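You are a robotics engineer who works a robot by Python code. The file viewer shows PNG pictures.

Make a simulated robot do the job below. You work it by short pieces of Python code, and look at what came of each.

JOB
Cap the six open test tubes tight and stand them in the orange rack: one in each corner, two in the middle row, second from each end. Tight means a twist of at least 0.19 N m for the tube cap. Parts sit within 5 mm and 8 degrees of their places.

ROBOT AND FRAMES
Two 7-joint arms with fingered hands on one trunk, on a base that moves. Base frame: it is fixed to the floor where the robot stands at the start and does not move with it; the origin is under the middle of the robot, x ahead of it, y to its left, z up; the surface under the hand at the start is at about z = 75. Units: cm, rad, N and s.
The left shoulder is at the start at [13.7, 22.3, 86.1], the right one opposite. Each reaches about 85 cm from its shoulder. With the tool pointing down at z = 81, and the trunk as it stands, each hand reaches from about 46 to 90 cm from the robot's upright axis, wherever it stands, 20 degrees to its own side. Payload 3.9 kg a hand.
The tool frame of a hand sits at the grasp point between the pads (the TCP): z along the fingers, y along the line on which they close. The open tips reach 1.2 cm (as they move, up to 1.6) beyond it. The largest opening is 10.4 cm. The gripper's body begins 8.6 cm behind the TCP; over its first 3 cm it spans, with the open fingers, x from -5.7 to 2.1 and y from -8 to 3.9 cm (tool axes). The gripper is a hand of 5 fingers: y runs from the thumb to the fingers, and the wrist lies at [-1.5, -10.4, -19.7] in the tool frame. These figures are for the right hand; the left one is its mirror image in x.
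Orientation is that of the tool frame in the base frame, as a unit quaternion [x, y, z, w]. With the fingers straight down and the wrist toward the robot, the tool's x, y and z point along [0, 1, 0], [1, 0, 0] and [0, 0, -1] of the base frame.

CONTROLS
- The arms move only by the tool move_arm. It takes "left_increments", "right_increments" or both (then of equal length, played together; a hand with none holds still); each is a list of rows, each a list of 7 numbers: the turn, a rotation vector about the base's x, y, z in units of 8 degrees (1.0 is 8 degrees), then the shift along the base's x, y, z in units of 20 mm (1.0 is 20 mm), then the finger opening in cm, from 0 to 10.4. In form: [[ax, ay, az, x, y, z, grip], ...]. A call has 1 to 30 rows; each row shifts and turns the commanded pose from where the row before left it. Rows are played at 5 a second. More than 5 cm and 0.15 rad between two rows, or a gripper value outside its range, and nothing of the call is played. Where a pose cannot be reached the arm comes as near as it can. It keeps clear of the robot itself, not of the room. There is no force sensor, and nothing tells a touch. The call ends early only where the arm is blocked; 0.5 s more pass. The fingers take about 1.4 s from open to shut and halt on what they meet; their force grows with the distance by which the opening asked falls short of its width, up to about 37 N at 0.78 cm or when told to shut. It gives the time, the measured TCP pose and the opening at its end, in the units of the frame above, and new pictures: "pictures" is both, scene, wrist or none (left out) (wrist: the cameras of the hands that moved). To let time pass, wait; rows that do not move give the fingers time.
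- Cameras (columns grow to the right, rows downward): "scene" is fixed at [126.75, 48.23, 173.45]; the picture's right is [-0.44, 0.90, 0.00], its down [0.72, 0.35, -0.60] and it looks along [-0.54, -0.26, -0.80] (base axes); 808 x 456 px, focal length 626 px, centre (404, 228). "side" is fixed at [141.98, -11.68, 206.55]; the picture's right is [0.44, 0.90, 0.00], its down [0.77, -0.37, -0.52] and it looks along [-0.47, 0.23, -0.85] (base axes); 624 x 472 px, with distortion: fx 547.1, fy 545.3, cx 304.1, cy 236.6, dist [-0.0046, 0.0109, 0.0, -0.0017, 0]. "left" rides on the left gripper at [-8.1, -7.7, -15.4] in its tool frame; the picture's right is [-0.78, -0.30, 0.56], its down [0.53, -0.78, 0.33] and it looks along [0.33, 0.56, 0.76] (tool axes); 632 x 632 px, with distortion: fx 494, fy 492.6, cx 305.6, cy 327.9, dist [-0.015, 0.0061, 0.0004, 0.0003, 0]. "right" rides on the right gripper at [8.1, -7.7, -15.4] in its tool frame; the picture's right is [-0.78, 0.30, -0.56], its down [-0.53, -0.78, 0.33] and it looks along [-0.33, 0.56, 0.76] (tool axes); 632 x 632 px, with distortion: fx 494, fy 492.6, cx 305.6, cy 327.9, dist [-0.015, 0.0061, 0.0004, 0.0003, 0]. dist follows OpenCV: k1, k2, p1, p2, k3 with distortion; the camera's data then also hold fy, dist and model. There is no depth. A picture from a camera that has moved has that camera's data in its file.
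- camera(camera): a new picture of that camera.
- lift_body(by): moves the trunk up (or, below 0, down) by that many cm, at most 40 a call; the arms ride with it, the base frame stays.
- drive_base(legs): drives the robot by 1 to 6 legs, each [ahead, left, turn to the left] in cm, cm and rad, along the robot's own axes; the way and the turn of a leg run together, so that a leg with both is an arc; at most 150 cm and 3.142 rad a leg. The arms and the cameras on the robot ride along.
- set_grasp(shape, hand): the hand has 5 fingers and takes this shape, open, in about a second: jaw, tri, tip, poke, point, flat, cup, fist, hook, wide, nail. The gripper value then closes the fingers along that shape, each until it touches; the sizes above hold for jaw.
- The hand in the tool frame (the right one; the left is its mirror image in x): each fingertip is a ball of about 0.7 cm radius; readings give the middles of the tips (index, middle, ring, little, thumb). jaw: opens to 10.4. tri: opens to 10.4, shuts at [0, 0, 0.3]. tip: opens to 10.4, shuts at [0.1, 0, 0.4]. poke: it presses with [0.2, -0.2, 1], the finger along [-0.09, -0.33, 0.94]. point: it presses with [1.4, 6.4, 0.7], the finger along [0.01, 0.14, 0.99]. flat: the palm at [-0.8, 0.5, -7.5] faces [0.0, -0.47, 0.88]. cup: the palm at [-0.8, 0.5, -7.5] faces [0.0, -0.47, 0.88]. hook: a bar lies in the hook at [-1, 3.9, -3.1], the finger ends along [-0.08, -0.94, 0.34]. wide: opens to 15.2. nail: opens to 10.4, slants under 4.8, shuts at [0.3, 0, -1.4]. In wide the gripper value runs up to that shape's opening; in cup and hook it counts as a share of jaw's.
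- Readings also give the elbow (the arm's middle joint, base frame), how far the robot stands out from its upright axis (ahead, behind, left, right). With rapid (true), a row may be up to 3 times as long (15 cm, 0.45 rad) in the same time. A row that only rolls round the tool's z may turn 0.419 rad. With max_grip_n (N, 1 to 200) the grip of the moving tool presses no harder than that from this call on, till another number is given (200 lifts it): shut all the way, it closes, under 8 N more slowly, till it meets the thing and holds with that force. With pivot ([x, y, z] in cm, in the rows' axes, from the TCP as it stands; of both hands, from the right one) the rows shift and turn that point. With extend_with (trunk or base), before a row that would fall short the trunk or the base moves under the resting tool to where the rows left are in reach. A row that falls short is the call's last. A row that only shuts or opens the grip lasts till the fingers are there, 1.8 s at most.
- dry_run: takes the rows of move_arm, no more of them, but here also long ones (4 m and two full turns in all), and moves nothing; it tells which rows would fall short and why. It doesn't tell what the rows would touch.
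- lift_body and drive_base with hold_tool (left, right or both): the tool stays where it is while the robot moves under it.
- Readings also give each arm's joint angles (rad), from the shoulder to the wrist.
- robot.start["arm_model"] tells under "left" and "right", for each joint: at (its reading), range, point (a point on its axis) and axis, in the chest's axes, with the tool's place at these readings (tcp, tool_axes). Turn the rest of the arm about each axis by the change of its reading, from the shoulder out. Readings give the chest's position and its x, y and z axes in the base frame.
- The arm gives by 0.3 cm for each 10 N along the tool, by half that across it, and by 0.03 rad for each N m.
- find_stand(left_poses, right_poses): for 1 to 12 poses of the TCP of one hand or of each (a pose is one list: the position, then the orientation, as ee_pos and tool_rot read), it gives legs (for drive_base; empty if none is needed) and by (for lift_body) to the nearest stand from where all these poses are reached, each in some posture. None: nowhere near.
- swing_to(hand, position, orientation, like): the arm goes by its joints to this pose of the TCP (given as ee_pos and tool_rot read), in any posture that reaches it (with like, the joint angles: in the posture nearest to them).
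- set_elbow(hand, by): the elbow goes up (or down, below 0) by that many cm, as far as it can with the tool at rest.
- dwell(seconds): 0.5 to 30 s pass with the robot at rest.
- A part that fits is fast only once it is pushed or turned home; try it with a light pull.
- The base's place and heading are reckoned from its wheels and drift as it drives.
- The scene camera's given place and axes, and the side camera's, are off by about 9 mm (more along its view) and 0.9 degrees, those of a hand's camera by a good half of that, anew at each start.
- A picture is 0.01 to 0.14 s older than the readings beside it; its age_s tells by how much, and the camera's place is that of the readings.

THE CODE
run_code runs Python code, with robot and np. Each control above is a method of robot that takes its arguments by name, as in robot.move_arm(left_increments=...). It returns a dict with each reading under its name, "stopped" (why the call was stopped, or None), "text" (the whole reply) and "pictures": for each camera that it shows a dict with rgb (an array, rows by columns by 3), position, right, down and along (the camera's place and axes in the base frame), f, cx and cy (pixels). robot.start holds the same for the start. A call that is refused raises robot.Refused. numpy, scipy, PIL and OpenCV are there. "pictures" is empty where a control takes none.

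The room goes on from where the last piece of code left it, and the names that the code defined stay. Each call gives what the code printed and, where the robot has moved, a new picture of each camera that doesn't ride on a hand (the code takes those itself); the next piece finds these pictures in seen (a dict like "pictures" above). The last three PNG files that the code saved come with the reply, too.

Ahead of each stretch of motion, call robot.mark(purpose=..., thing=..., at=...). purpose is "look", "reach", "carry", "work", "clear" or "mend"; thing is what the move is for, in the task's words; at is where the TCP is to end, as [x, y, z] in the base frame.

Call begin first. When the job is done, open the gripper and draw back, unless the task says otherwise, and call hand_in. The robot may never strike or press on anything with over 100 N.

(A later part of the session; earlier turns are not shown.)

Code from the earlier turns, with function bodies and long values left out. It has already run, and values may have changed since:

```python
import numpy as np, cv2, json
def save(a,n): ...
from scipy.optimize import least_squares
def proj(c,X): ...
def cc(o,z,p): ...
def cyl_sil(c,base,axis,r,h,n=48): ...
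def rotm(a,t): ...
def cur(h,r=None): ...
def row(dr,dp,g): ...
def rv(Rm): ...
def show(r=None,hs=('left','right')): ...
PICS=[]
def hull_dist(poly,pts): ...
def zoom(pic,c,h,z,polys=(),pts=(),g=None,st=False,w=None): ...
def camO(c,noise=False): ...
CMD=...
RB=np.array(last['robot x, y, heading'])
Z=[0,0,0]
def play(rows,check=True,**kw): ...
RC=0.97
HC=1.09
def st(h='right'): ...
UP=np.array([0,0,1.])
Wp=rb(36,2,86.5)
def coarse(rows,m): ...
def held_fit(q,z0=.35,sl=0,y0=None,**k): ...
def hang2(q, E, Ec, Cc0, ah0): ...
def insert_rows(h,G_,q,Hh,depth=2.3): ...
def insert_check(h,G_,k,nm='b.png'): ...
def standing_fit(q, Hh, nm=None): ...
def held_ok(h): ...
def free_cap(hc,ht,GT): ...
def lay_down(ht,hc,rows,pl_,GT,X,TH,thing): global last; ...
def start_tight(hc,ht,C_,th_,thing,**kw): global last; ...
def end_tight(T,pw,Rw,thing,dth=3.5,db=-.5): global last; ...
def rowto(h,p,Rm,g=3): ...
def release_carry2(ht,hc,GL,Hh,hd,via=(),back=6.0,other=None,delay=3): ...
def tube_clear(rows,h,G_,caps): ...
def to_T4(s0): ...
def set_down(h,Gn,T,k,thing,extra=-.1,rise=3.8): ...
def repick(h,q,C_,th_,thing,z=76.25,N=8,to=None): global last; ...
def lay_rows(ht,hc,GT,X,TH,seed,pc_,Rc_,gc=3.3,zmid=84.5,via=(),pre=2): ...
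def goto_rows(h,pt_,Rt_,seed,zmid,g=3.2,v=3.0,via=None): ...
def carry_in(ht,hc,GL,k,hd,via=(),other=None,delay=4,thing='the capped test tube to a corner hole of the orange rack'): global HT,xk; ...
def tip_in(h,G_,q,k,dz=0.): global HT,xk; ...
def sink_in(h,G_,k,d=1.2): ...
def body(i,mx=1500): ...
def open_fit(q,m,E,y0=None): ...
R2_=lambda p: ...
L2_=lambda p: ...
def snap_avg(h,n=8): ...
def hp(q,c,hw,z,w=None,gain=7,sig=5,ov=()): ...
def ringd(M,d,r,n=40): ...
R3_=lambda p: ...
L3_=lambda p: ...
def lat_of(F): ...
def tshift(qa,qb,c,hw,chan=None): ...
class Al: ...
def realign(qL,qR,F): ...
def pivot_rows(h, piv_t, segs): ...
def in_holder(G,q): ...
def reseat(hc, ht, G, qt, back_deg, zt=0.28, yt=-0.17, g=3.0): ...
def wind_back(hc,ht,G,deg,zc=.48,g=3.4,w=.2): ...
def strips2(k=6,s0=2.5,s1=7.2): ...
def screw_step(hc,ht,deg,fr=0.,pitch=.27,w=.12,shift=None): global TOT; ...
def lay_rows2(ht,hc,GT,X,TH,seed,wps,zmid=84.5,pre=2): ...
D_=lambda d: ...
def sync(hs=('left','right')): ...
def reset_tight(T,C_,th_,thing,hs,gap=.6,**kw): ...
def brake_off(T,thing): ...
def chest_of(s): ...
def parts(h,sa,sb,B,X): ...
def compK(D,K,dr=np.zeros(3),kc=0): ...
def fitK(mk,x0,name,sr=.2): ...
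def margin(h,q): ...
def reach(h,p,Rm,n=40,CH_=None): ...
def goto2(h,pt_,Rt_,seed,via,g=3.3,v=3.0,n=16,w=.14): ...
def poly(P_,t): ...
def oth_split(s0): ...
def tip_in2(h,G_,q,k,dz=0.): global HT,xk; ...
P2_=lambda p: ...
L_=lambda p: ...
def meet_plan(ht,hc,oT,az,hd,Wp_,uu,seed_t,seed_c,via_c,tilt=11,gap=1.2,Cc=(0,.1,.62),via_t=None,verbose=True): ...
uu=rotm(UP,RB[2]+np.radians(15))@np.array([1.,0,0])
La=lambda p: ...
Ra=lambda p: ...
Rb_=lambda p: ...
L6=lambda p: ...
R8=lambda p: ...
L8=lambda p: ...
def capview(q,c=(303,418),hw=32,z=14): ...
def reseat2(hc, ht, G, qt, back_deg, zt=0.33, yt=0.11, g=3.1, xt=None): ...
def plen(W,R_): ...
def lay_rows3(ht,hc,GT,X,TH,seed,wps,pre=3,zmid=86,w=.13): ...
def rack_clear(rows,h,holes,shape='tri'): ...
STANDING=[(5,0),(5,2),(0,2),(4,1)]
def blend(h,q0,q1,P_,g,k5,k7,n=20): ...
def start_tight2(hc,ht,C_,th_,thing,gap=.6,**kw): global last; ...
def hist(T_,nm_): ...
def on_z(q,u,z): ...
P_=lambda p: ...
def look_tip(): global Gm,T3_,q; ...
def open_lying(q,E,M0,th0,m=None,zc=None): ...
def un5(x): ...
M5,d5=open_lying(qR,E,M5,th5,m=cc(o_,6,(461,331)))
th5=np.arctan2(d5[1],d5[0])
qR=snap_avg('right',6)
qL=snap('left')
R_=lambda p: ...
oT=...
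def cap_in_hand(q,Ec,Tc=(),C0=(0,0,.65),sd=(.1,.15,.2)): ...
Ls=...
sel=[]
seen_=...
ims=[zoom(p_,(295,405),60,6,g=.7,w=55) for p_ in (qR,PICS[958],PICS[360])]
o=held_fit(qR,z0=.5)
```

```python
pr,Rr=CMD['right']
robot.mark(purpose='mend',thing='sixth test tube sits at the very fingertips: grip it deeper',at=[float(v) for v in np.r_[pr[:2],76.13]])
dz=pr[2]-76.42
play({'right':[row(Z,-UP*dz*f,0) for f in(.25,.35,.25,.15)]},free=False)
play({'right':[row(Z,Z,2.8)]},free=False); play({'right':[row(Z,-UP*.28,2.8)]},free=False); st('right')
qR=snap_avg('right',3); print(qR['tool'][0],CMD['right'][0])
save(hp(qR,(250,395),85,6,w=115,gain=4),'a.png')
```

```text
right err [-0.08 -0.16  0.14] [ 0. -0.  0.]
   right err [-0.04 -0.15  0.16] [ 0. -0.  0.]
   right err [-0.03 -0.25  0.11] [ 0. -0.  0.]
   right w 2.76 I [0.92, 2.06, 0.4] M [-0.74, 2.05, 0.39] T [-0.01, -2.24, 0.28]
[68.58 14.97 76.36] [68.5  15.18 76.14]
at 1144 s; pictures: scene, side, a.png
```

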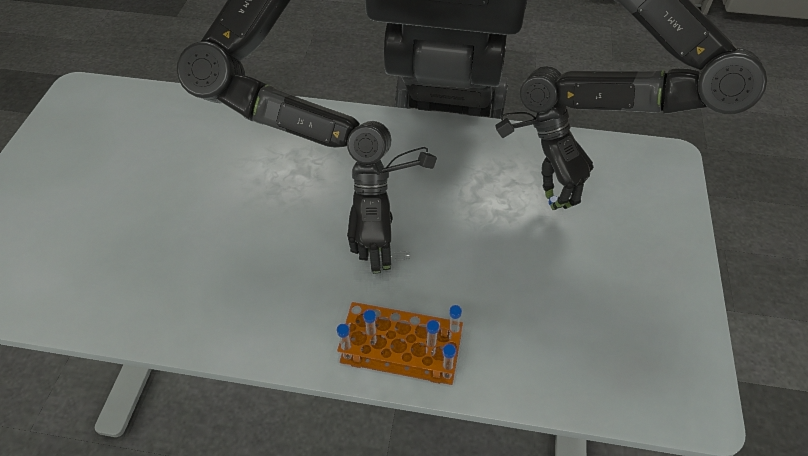

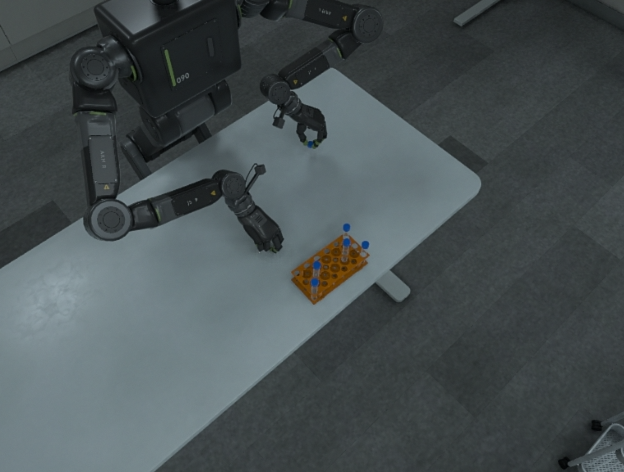

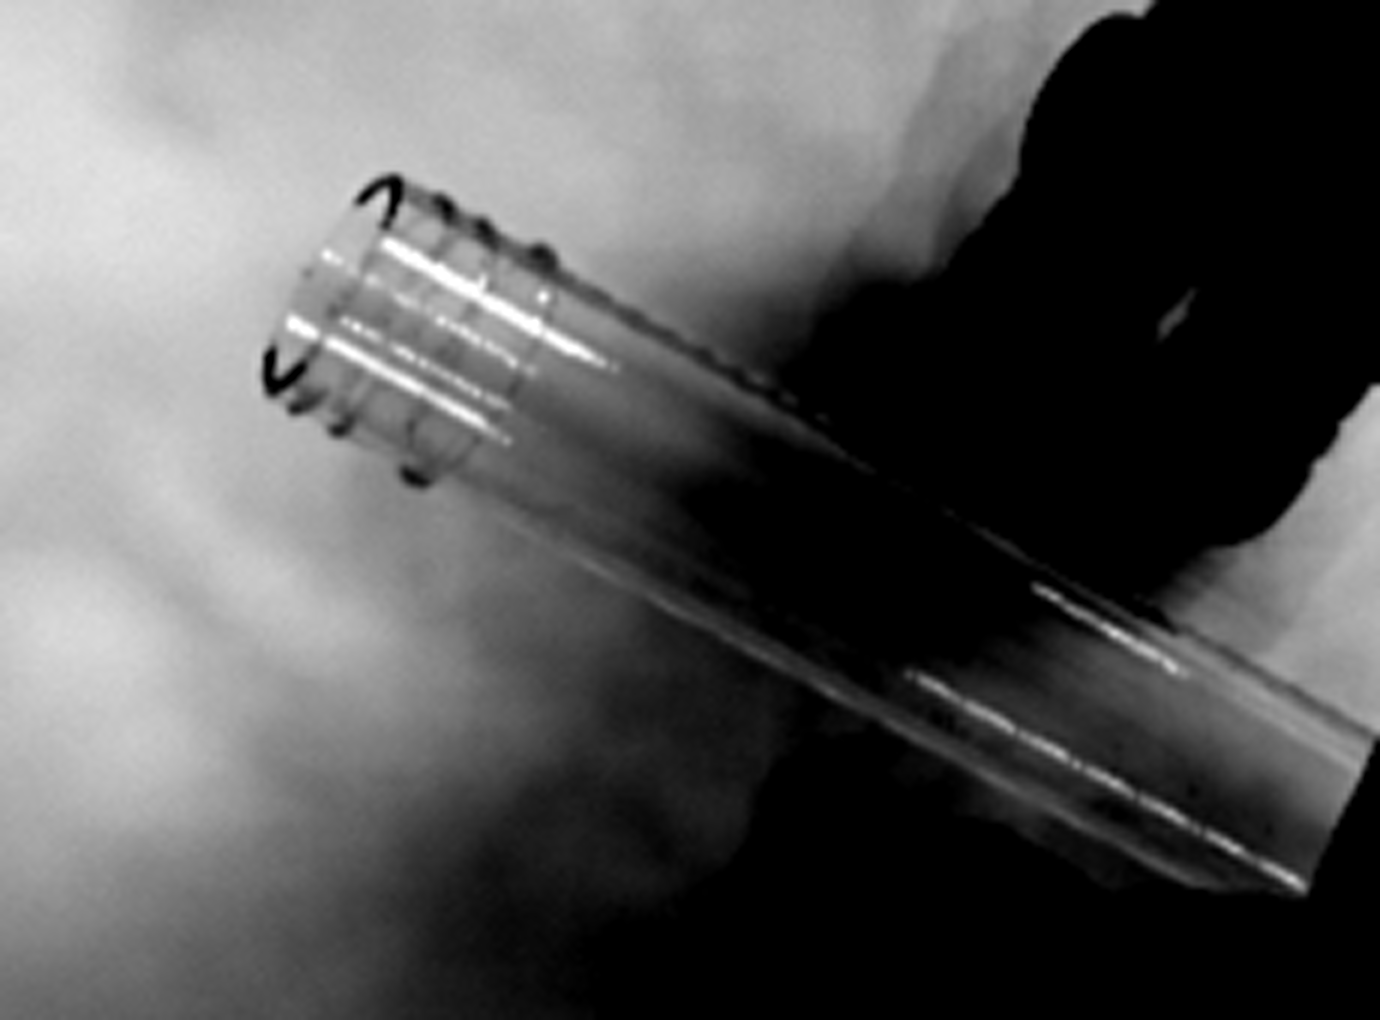

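```python
save(zoom(qR,(295,410),75,10,g=.6,w=85),'a.png')
E=[R_(p) for p in[(600,291),(720,359),(1200,634),(1340,714),(500,518),(660,606),(840,704),(1000,793)]]
Mx,dx=open_lying(qR,E,M5,th5,m=R_((333,284)))
p_,R_2=qR['tool']; a=R_2.T@dx; c=R_2.T@(Mx-p_); print('at the pads',c-a*c[0]/a[0],a,c)
```

```text
mouth [66.06 19.62 75.83] dir 117.5 rms 0.45
at the pads [ 0.   -0.09  0.53] [ 1.   -0.03 -0.  ] [ 5.28 -0.27  0.53]
at 1144 s; pictures: a.png
```

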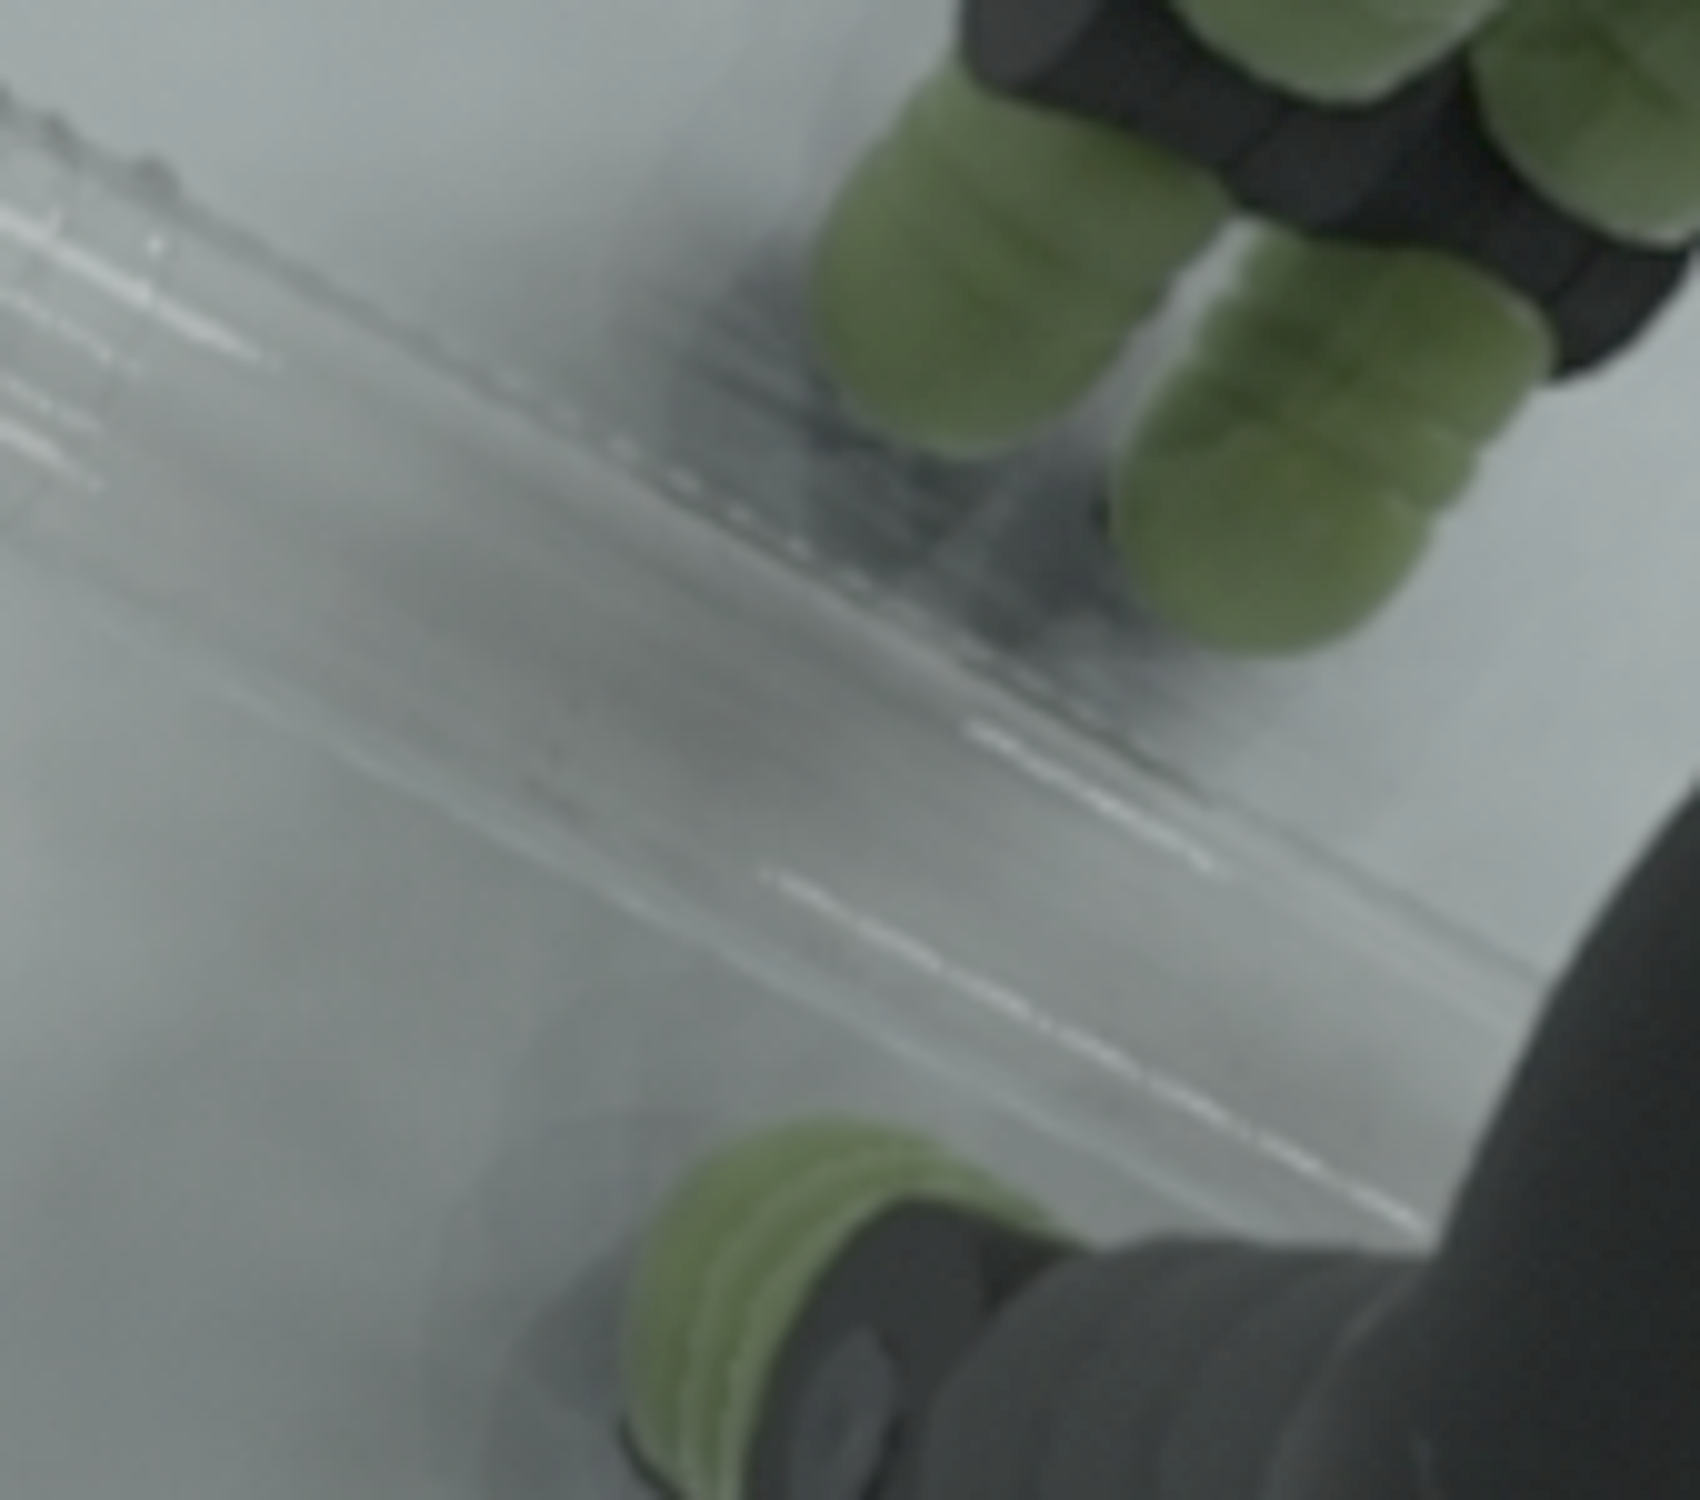

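```python
play({'right':[row(Z,-UP*.16+CMD['right'][1][:,1]*.03,2.8)]},free=False); st('right'); print(cur('right')[0])
play({'right':[row(Z,Z,0)]},free=False,max_grip_n=6); last=robot.dwell(seconds=.6); st('right')
qR=snap_avg('right',3); print(qR['tool'][0],CMD['right'][0])
save(hp(qR,(250,395),85,6,w=115,gain=4),'a.png'); save(np.hstack([zoom(p_,(295,405),60,6,g=.7,w=55) for p_ in (qR,PICS[958])]),'b.png')
```

```text
right err [-0.04 -0.09  0.23] [ 0. -0.  0.]
   right w 2.81 I [0.92, 2.06, 0.4] M [-0.94, 2.01, 0.4] T [-0.01, -2.24, 0.28]
[68.49 15.1  76.21]
   right err [-0.1  -0.05  0.23] [0. 0. 0.]
   right w 1.01 I [0.87, 1.11, 0.4] M [-0.94, 1.11, 0.42] T [0.03, -1.47, 0.22]
[68.46 15.12 76.23] [68.53 15.19 75.98]
at 1146 s; pictures: scene, side, a.png, b.png
```

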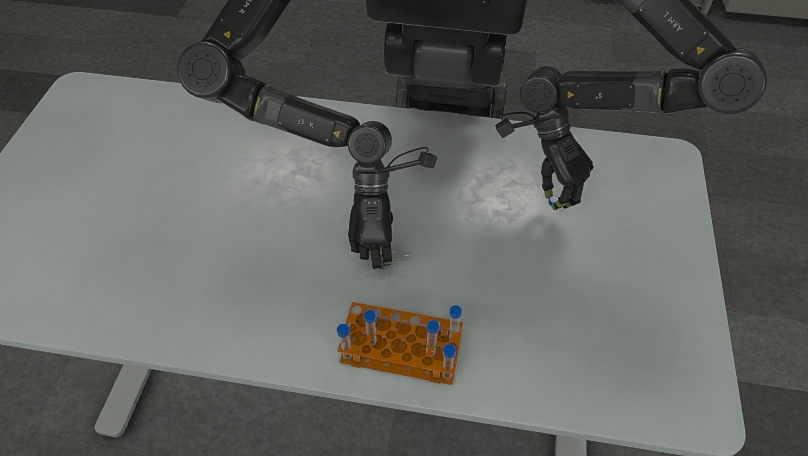

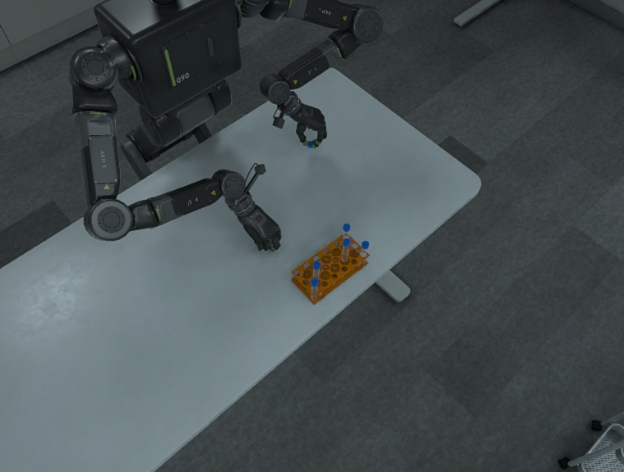

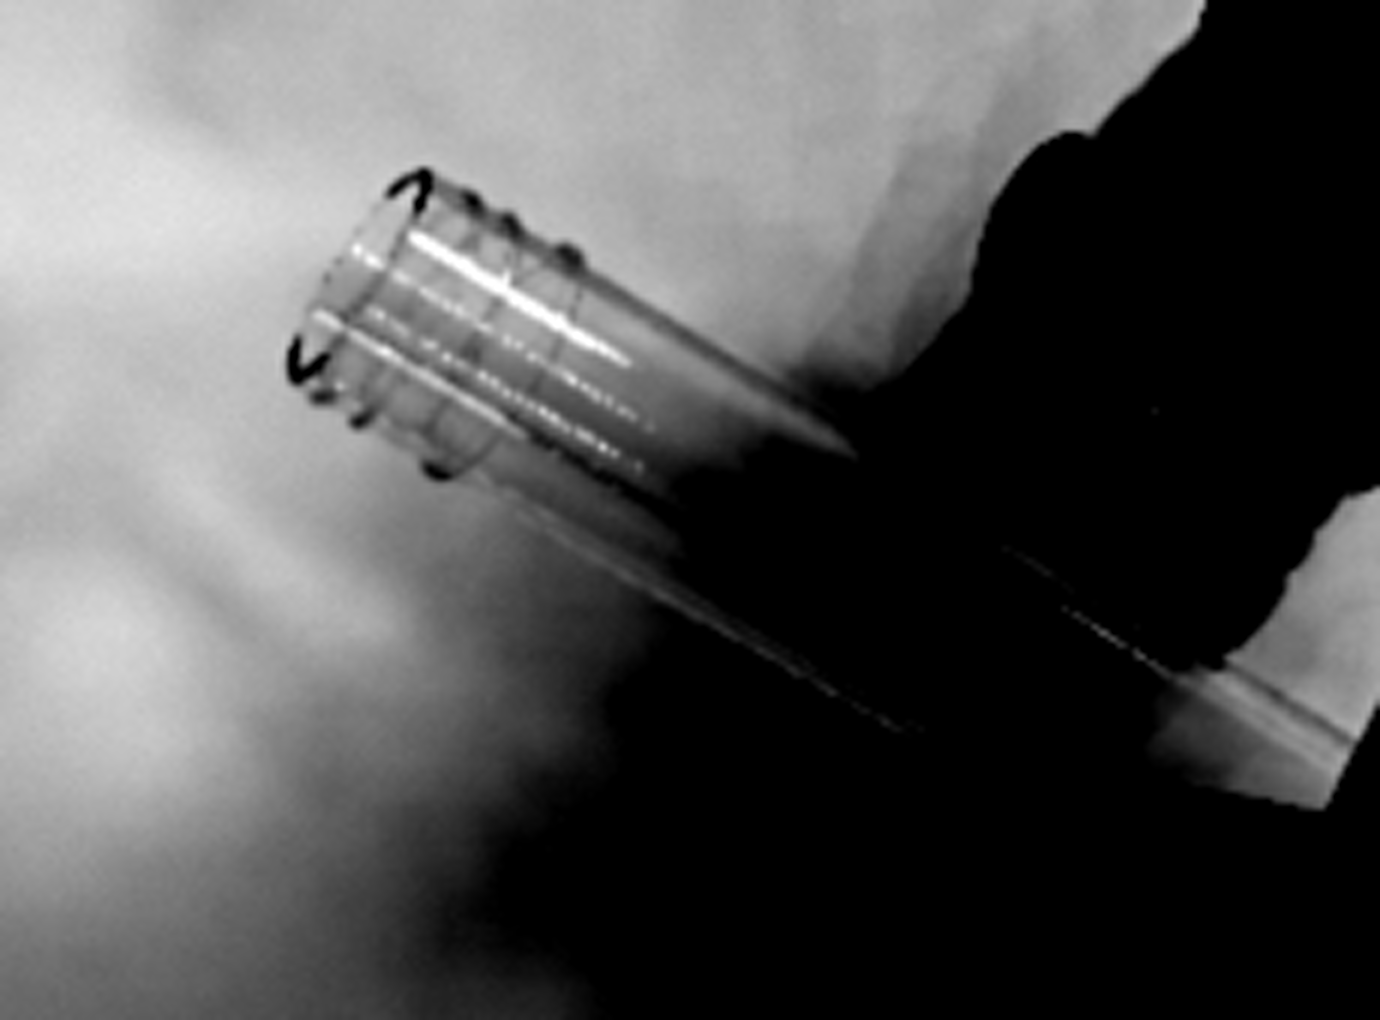

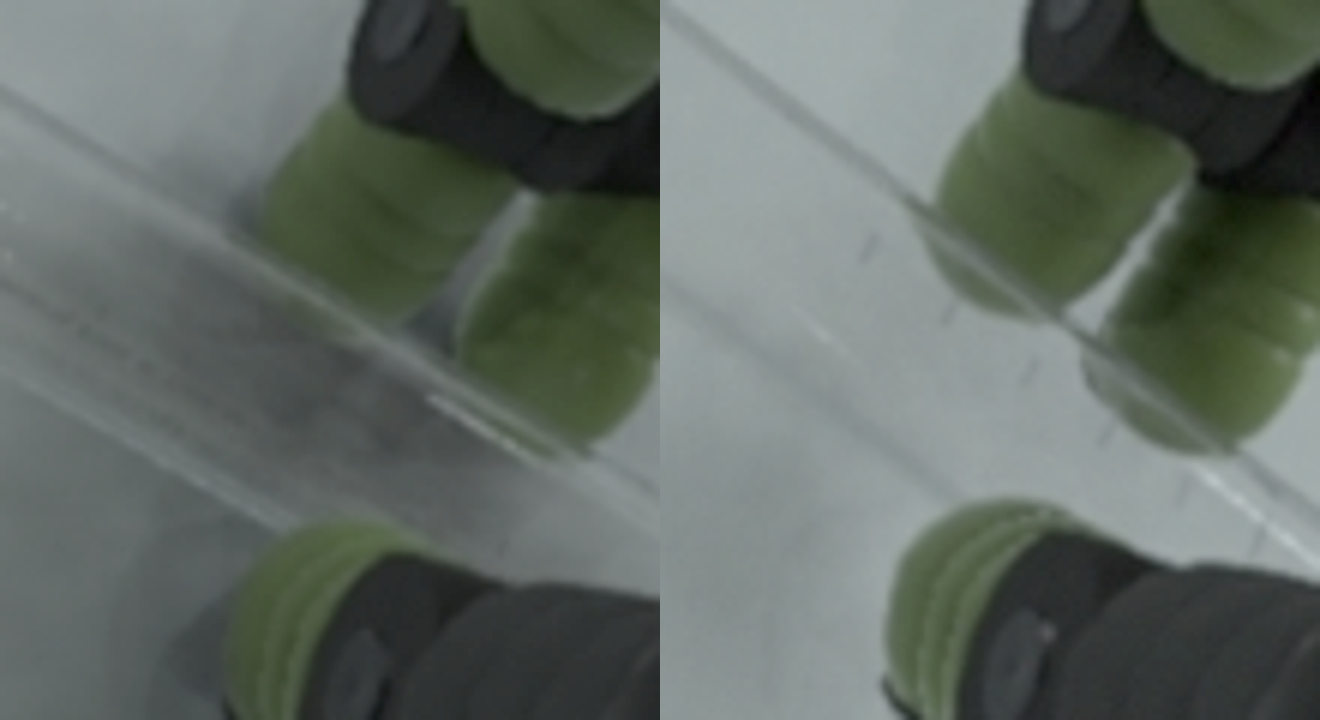

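```python
robot.mark(purpose='carry',thing='sixth test tube and its cap, to meet in front of the chest',at=[float(v) for v in Wp])
play({'right':[row(Z,[0,0,z_],0) for z_ in(.3,.5,.7,.8,.6)]},free=False); st('right'); held_ok('right')
qR=snap_avg('right',6); sync()
save(hp(qR,(250,395),85,6,w=115,gain=4),'a.png')
Lc=lambda p:cc((262,370),16,p)
xc,_=cap_in_hand(qL,[Lc(p) for p in[(1000,378),(1100,430),(1190,530),(1240,660),(1240,790),(1205,910),(1150,1000),(480,1025),(400,930),(350,800),(342,700),(360,620),(600,325)]],[Lc(p) for p in[(945,420),(985,540),(995,660),(975,780),(935,860)]],C0=(0,-.1,.65))
```

```text
right err [ 0.06 -0.09  0.04] [0. 0. 0.]
   right w 1.0 I [0.79, 1.11, 0.45] M [-0.94, 1.11, 0.42] T [0.03, -1.47, 0.22]
pad gap 2.58
left bookkeeping off by [ 0.01  0.03 -0.  ]
right bookkeeping off by [-0.01 -0.06 -0.  ]
cap in hand [0.12 0.11 0.96] tilt [-0.01  0.74] rms 0.71
at 1147 s; pictures: scene, side, a.png
```

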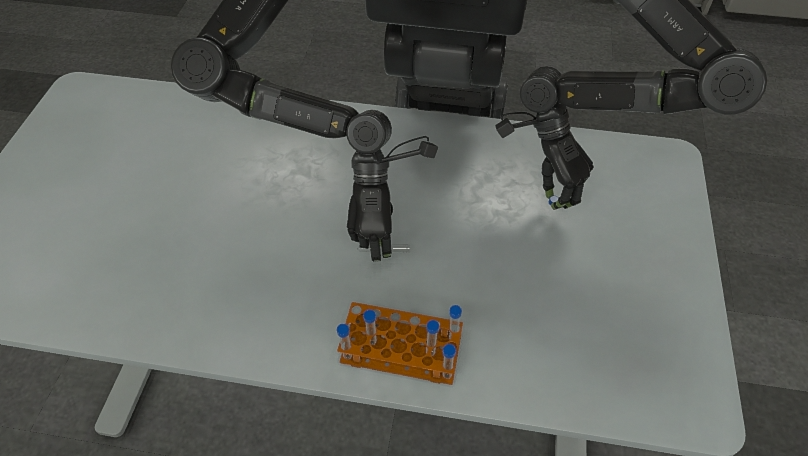

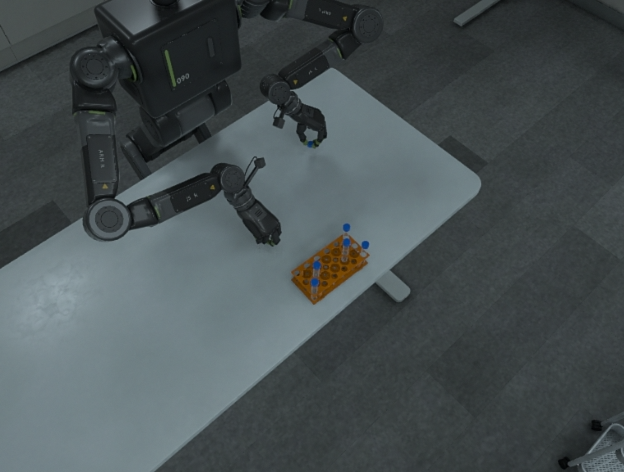

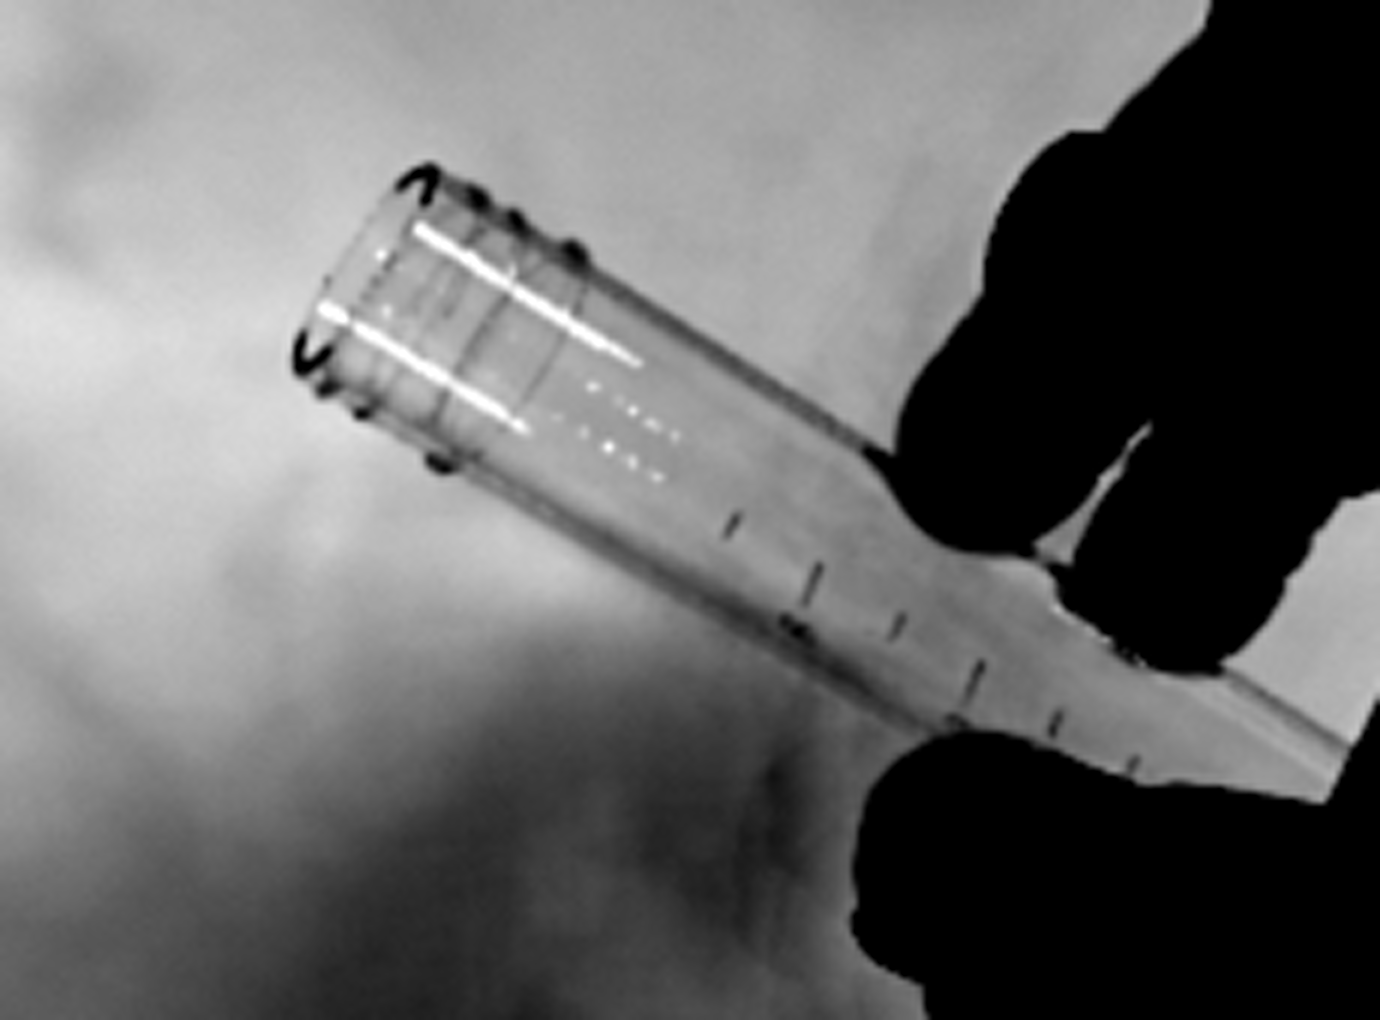

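```python
oT=open_fit(qR,R_((366,270)),[R_(p) for p in[(620,284),(730,354),(850,431),(1260,689),(1340,741),(490,487),(620,566),(760,646),(880,716)]]); print(oT['Mt'],oT['dt'])
for i in (509,510,511,512,513,514,628,629,630,631): print('-----',i); print(body(i,1300))
```

```text
z 0.49 slope 0.00 xm 5.15 yslope 0.010 dy 0.04 cost 2.4
[ 5.15 -0.09  0.5 ] [1.   0.01 0.  ]
----- 509
save(np.vstack([zoom(PICS[i],(190,352),35,12,g=.7,w=65) for i in(299,301)]),'a.png')
save(np.vstack([hp(PICS[i],(350,425),35,12,w=65,gain=4) for i in(298,300)]),'b.png')
for i in (298,300): print(PICS[i]['state']['left_fingertips'],PICS[i]['tool'][1][:,1])
----- 510
----- 511
F['Cc']=np.array([.05,.08,.68]); q1R=qR
robot.mark(purpose='work',thing='fourth cap (turn it lightly so that it finds the neck)',at=[float(v) for v in CMD['left'][0]])
rows=screw2('left','right',F,20,0,.06,w=.06)
for r_ in rows['left']: r_[3]+=.04/2/len(rows['left'])
play(rows,free=False)
qL=snap_avg('left',6); qR=snap_avg('right',6); print(cam_motion(q0R,qR)); st('left'); st('right'); print(last['left_joint angles'])
save(zoom(qR,(195,355),42,14,g=.7,w=65),'a.png'); save(hp(qL,(360,425),40,14,w=65,gain=5),'b.png')
----- 512
mt7=AL.mt+np.array([3.76,-1.8]); Et7=[e+np.array([3.76,-1.8])*.6 for e in AL.Et]
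Bt7=[R3_(p) for p in[(760,118),(1108,340),(850,165),(1000,262),(1085,470),(1035,575),(700,146),(660,190),(720,963),(660,935)]]
Kc7=[L3_(p) for p in[(540,205),(600,222),(660,262),(705,315),(730,380),(735,460),(722,530)]]
Ec7=[L3_(p) for p in[(765,352),(885,410),(1005,468),(1565,766),(1725,860),(755,853),(845,901),(1295,1072),(1400,1116)]]
F7=pair4(qR,qL,mt7,Et7,Ec7,M0=F['M'],d0=F['d'],dprior=.04,Cc0=F['Cc'],cprior=.1,Bt=Bt7,aprior=.08,Mp=(.15,.15,.15),r0=.73,rs=.01,Kc=Kc7,ks=(1.09,.81))
save(np.hstack([hp(qR,(200,355),38,12,w=40,gain=4),hp(q0R,(200,355),38,12,w=40,gain=4)]),'b.png')
----- 513
uu=np.array([.88,-.48,0]); uu/=np.linalg.norm(uu)
<def pivot_rows>
RIM=np.array([.05,.08,.68+HC/2]); tv=np.cross(UP,uu)*np.radians(11)
rows=pivot_rows('left',RIM,[(Z,UP*.3),(tv*.1,UP*.35),(tv*.3,UP*.15+uu*.06),(tv*.35,UP*.05+uu*.06),(tv*.25,uu*.05),(Z,-UP*.1)])
print(dry(rows),hh(rows))
robot.mark(purpose='mend',thing='fourth cap: lift it off the rim and tip it to hook it over the neck',at=[float(v) for v in CMD['left'][0]+UP*.75])
play(rows,free=False)
qL=snap_avg('left',8); qR=snap_avg('right',8); st('left'); st('right'); print(last['left_joint angles'])
save(zoom(qR,(195,355),42,14,g=.7,w=65),'a.png'); save(hp(qL,(360,425),40,14,w=65,gain=5),'b.png')
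----- 514
mt8=R3_((883,616)); Et8=[R3_(p) for p in[(1250,505),(1480,637),(950,972),(1150,1087),(1280,1162)]]
Bt8=[R3_(p) for p in[(985,305),(680,-3),(770,85),(880,195),(930,395),(860,480),(800,545),(620,35),(570,75),(405,795),(470,822)]]
Kc8=[L3_(p) for p in[(640,155),(710,178),(775,238),(820,310),(830,400),(822,510),(790,595),(735,670),(670,705)]]
Ec8=[L3_(p) for p in[(850,255),(1000,280),(1200,315),(800,712),(1000,735),(1200,755),(1600,805),(1800,830)]]
F8=pair4(qR,qL,mt8,Et8,Ec8,M0=F['M'],d0=F['d'],dprior=.04,Cc0=F['Cc'],cprior=.1,Bt=Bt8,aprior=.06,Mp=(.15,.15,.15),r0=.73,rs=.01,Kc=Kc8,ks=(1.09,.81))
vv=np.cross(UP,uu); l_,g_=lat_of(F8); print('u',l_@uu,'v',l_@vv,'gap',g_,'rel tilt u,v',(F8['a']-F8['d'])@uu,(F8['a']-F8['d'])@vv)
----- 628
Bt5=[La(p) for p in[(735,607),(770,575),(885,862),(960,940),(1045,1025),(1095,1025),(1220,938),(1338,835),(1305,750),(1265,690)]]
Et5=[La(p) for p in[(0,1032),(250,902),(450,795),(560,1188),(690,1125),(920,1018)]]
Ec5=[Rb_(p) for p in[(400,345),(560,280),(720,215),(300,845),(480,808),(640,772)]]
# collar, seen by the holder's camera: its centre
col=La((650,928))
Fe=pair4(qL,qR,La((650,928))+(La((650,928))-La((350,1068)))*1.09/1.31,Et5,Ec5,M0=Fd['M']+uu*.43,d0=Fd['d']+uu*.087,dprior=.05,Cc0=Fd['Cc'],cprior=.06,Bt=Bt5,aprior=.05,Mp=(.1,.3,.3),r0=.73,rs=.02,ks=(1.09,.81))
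l_,g_=lat_of(Fe); print('u %.3f v %.3f gap %.3f'%(l_@uu,l_@vv,g_),'tilt u,v',np.degrees((Fe['a']-Fe['d'])@uu),np.degrees((Fe['a']-Fe['d'])@vv),'d u,v',Fe['d']@uu,Fe['d']@vv)

----- 629
q1L=qL; q1R=qR; RIM=np.array([-.07,.08,.63+HC/2])
lv=rv(align(-CMD['right'][1][:,2],np.array([-.005,-.005,1]))); print(np.degrees(lv))
rows=pivot_rows('right',RIM,[(lv*f,-UP*z_+vv*v_) for f,z_,v_ in((0,.1,.02),(.05,.1,.02),(.15,.08,0),(.22,.06,0),(.22,.06,0),(.2,.06,0),(.16,.06,0))])
robot.mark(purpose='carry',thing='fifth cap level onto the neck',at=[float(v) for v in CMD['right'][0]-UP*.52])
play(rows,free=False)
qL=snap_avg('left',8); qR=snap_avg('right',8); m_=cam_motion(q1L,qL); print(m_,m_[3:]@uu,m_[3:]@vv); st('left'); st('right')
save(zoom(qL,(420,345),60,10,g=.7,w=85),'a.png'); save(hp(qR,(265,430),55,10,w=85,gain=4),'b.png')

----- 630
print(inspect.signature(hang_fit), inspect.signature(capped_fit), inspect.signature(recentre), inspect.signature(wind_back))
for f in [capped_fit, recentre, wind_back]:
    try: print(inspect.getsource(f))
    except Exception as e: print(e)
for i in range(524,560):
    b=body(i,3000)
    if 'hang_fit(' in b or 'reseat(' in b: print('--',i); print(b)
save(zoom(qL,(370,400),95,6,g=.7,w=150),'a.png'); save(zoom(qR,(275,430),70,8,g=.7,w=110),'b.png')

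----- 631
at 1147 s; pictures: none, as the robot has not moved
```

```python
def try_meet(az,hd,seed,Wp_=Wp,tilt=13):
    global uu
    uu=rotm(UP,RB[2]+np.radians(az+37-90-12))@np.array([1.,0,0])
    rows,tp,Rs,Rh_=meet_plan('right','left',oT,az,hd,Wp_,uu,seed,None,[[45.5,40,86],[56,31,94]],gap=1.35,tilt=tilt,Cc=(0,0,.75),via_t=[np.array([68,15.,84.])])
    lv=rv(D_(hd)@Rs.T); A=coarse(rows['left'],7)+[row(lv,-UP*1.8,0)]; B=coarse(rows['right'],7)+[row(Z,Z,0)]; k=30-max(len(A),len(B))
    while len(A)<len(B): A.append(row(Z,Z,0))
    while len(B)<len(A): B.append(row(Z,Z,0))
    for dc,dt_ in((300,35),(315,20),(335,0)):
        t=robot.dry_run(left_increments=A+[row(-UP*np.radians(dc/k),Z,0)]*k,right_increments=B+[row(UP*np.radians(dt_/k),Z,0)]*k)['text']; print('   ',az,hd,dc,dt_,30-k,' | '.join(l[:170] for l in t.split('\n') if 'fingertips' not in l))
    return rows,tp,Rs,Rh_
for az,hd,seed in((36,65,[-.07,.48,-.7,1.82,-.07,.1,1.92]),(36,75,[.2,.7,-1.1,1.84,.95,.35,1.1]),(45,65,[.2,.7,-1.1,1.84,.95,.35,1.1])):
    try_meet(az,hd,seed)
```

```text
[-0.23  0.29 -0.55  1.84 -0.14  0.1   1.81] True 16 14 left hand would fall short: row 6, 7 (row 6: joint 4 at its end (1 is at the shoulder); short by 1.0 cm and 0.017 rad; another posture of the arm reaches the last pose; with extend_with the robot looks for a place from which the rows are in reach) [10.6 11.2 12.7 14.2 15.8 16.6 16.6 16.2 15.  13.8 13.1 12.9 11.6  9.   6.1  3.5  1.9  1.5  1.5] hand low 78.6305872579382
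tube ends [78.4 78.9 79.7 80.6 80.8 80.8 81.1 81.5 81.8 81.8]
[ 1.64 -0.01 -1.85  1.63  1.54 -1.97  2.67  1.  ] [-0.27  0.22 -0.47  1.84 -0.81  0.14  2.42  1.  ]
    36 65 300 35 7 left hand would fall short: row 2, 3 (row 2: joint 4 at its end (1 is at the shoulder); short by 0.8 cm and 0.0 rad; another posture of the arm reaches the last pose; wit
    36 65 315 20 7 left hand would fall short: row 2, 3 (row 2: joint 4 at its end (1 is at the shoulder); short by 0.8 cm and 0.0 rad; another posture of the arm reaches the last pose; wit
    36 65 335 0 7 left hand would fall short: row 2, 3, 30 (row 2: joint 4 at its end (1 is at the shoulder); short by 0.8 cm and 0.0 rad; another posture of the arm reaches the last pose;
[-0.12  0.43 -0.74  1.84  1.12  0.21  0.67] True 17 14 left hand would fall short: row 7, 8 (row 7: joint 4, 6 at its end (1 is at the shoulder); short by 0.7 cm and 0.017 rad; another posture of the arm reaches the last pose; with extend_with the robot looks for a place from which the rows are in reach) [10.6 11.5 13.4 15.5 17.6 19.5 19.1 18.2 17.2 15.5 13.9 12.9 12.5 10.5  8.   5.5  3.1  1.6  1.4  1.5] hand low 78.95486671442575
tube ends [78.4 79.1 80.2 81.  81.  81.  81.1 81.4 81.8 81.8]
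[ 1.66 -0.05 -1.89  1.55  1.65 -1.98  2.79  1.  ] [-0.22  0.31 -0.57  1.84  0.08  0.1   1.61  1.  ]
    36 75 300 35 8 every row is in reach
    36 75 315 20 8 every row is in reach
    36 75 335 0 8 every row is in reach
[ 0.1   0.59 -0.96  1.8   1.03  0.27  0.96] True 16 14 left hand would fall short: row 6, 7 (row 6: joint 4 at its end (1 is at the shoulder); short by 1.0 cm and 0.017 rad; another posture of the arm reaches the last pose; with extend_with the robot looks for a place from which the rows are in reach) [10.6 11.5 13.5 15.6 17.7 18.8 18.9 18.2 16.5 14.8 13.7 13.2 11.   8.6  5.9  3.5  1.9  1.5  1.5] hand low 78.98073828359877
tube ends [78.4 79.1 80.2 81.  80.9 81.  81.2 81.6 81.8 81.8]
[ 1.62  0.02 -1.82  1.65  1.52 -1.97  2.66  1.  ] [-0.04  0.49 -0.74  1.8   0.27  0.16  1.6   1.  ]
    45 65 300 35 7 left hand would fall short: row 2, 3 (row 2: joint 4 at its end (1 is at the shoulder); short by 0.8 cm and 0.0 rad; another posture of the arm reaches the last pose; wit
    45 65 315 20 7 left hand would fall short: row 2, 3 (row 2: joint 4 at its end (1 is at the shoulder); short by 0.8 cm and 0.0 rad; another posture of the arm reaches the last pose; wit
    45 65 335 0 7 left hand would fall short: row 2, 3, 17, 30 (row 2: joint 4 at its end (1 is at the shoulder); short by 0.8 cm and 0.0 rad; another posture of the arm reaches the last p
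at 1147 s; pictures: scene, side
```

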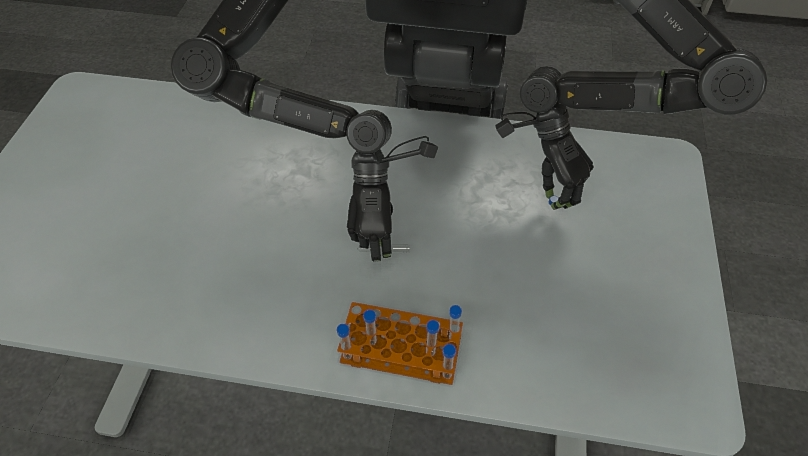

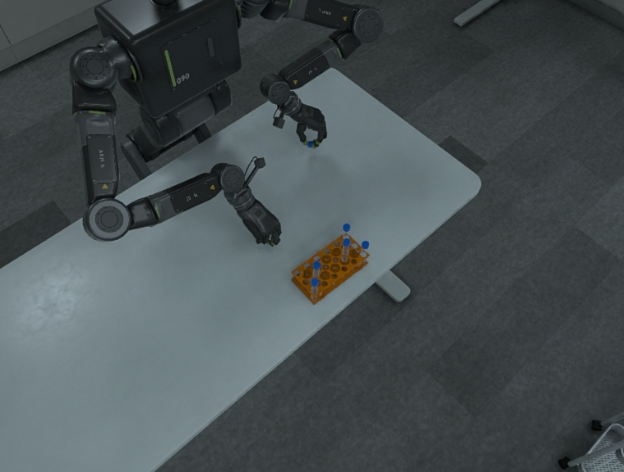

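```python
az,hd,tilt=42,66,12
uu=rotm(UP,RB[2]+np.radians(az+37-90-12))@np.array([1.,0,0]); vv=np.cross(UP,uu)
rows,tp,Rs,Rh_=meet_plan('right','left',oT,az,hd,Wp,uu,[.2,.7,-1.1,1.84,.95,.35,1.1],None,[[48,40,82],[59,32,92.5]],gap=1.35,tilt=tilt,Cc=(0,0,.8),via_t=[np.array([68,15.,84.])])
print(rack_clear(rows,'right',STANDING).min(),tp)
A=coarse(rows['left'],10); B=coarse(rows['right'],10)
for dl in (uu*.4,-uu*.4,vv*.4,-vv*.4): print(robot.dry_run(left_increments=A+[row(Z,dl-UP*1.4,0)],right_increments=B+[row(Z,Z,0)])['text'][:90].replace('\n',' '))
```

```text
[ 0.02  0.54 -0.87  1.82  1.06  0.24  0.86] True 17 13 every row is in reach [10.6 11.4 13.3 15.3 17.4 19.2 19.5 17.6 14.8 12.6 11.  10.2 10.1  9.5  7.4  5.   2.8  1.5  1.4  1.6] hand low 78.91452590946173
tube ends [78.4 79.1 80.1 80.9 81.  80.9 81.1 81.4 81.8 81.8]
[ 1.63  0.01 -1.83  1.65  1.53 -1.97  2.7   1.  ] [-0.11  0.43 -0.68  1.82  0.21  0.13  1.61  1.  ]
8.1 [64.2  21.71 94.31]
every row is in reach left fingertips at the last pose, as now bent (base frame): [[65.6, 
every row is in reach left fingertips at the last pose, as now bent (base frame): [[64.8, 
every row is in reach left fingertips at the last pose, as now bent (base frame): [[65.2, 
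every row is in reach left fingertips at the last pose, as now bent (base frame): [[65.1,
at 1147 s; pictures: scene, side
```

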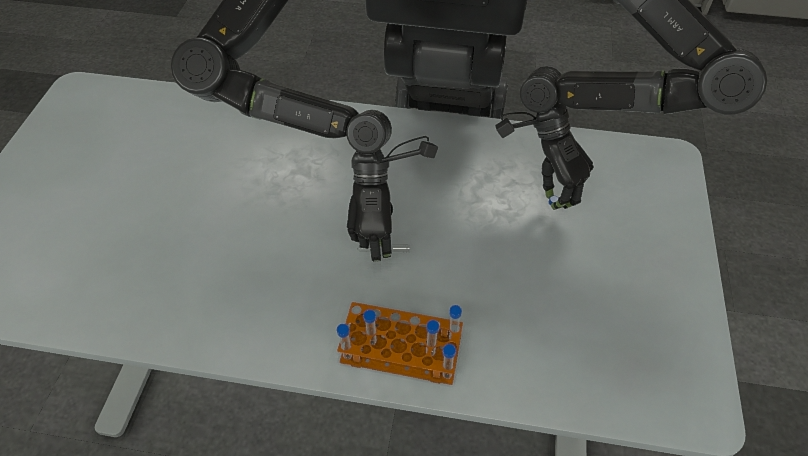

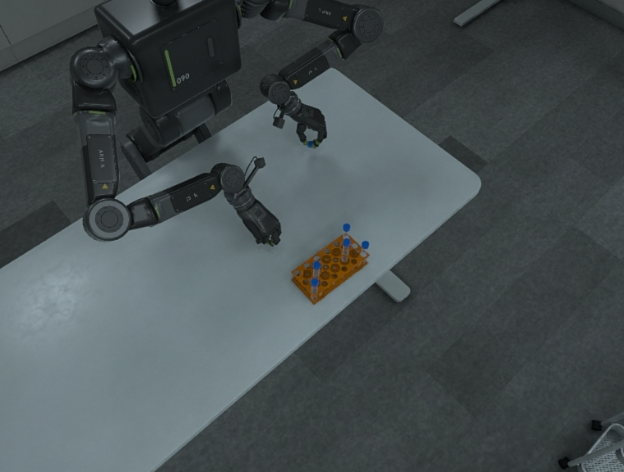

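```python
robot.mark(purpose='carry',thing='sixth cap over the mouth of the sixth test tube',at=[float(v) for v in tp])
play(rows); show(); held_ok('right'); sync()
qL=snap_avg('left',8); qR=snap_avg('right',8)
Mw=qR['tool'][0]+qR['tool'][1]@oT['Mt']; print(proj(camO(qR),Mw),proj(camO(qL),Mw))
save(zoom(qR,(195,335),60,10,g=.7,w=85),'a.png'); save(hp(qL,(365,430),55,10,w=85,gain=4),'b.png'); save(zoom(qL,(335,425),40,16,g=.7,w=55),'c.png')
```

```text
right err [-0.06  0.09 -0.01] [ 0.  0. -0.]
   left err [-0.04 -0.06 -0.03] [-0. -0. -0.]
t 1152.2 stopped None chest [27.14, 9.64, 121.17]
left [64.16 21.65 94.28] x [-0.96  0.16  0.21] z [-0.21  0.03 -0.98] hd 80.6 w 0.88 
   q [1.709, -0.021, -1.922, 1.648, 1.606, -1.878, 2.702] elb [57.2, 38.53, 124.66] 
   tips [[-0.76, 1.0, 0.42], [1.03, 1.0, 0.37], [2.47, -0.43, -6.49], [3.66, -0.61, -7.02], [0.05, -1.65, 0.33]]
right [63.79 21.4  86.49] x [-0. -0.  1.] z [-0.06  1.    0.  ] hd 3.6 w 0.9 
   q [-0.106, 0.433, -0.682, 1.812, 0.248, 0.14, 1.567] elb [38.15, -23.29, 91.17] 
   tips [[0.87, 1.15, 0.3], [-0.94, 1.11, 0.42], [-2.43, -0.43, -6.6], [-3.74, -0.61, -6.97], [0.03, -1.47, 0.22]]
pad gap 2.60
left bookkeeping off by [-0.01 -0.01 -0.  ]
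right bookkeeping off by [0.01 0.01 0.01]
[[196.09 354.83]] [[338.89 419.07]]
at 1152 s; pictures: scene, side, a.png, b.png, c.png
```

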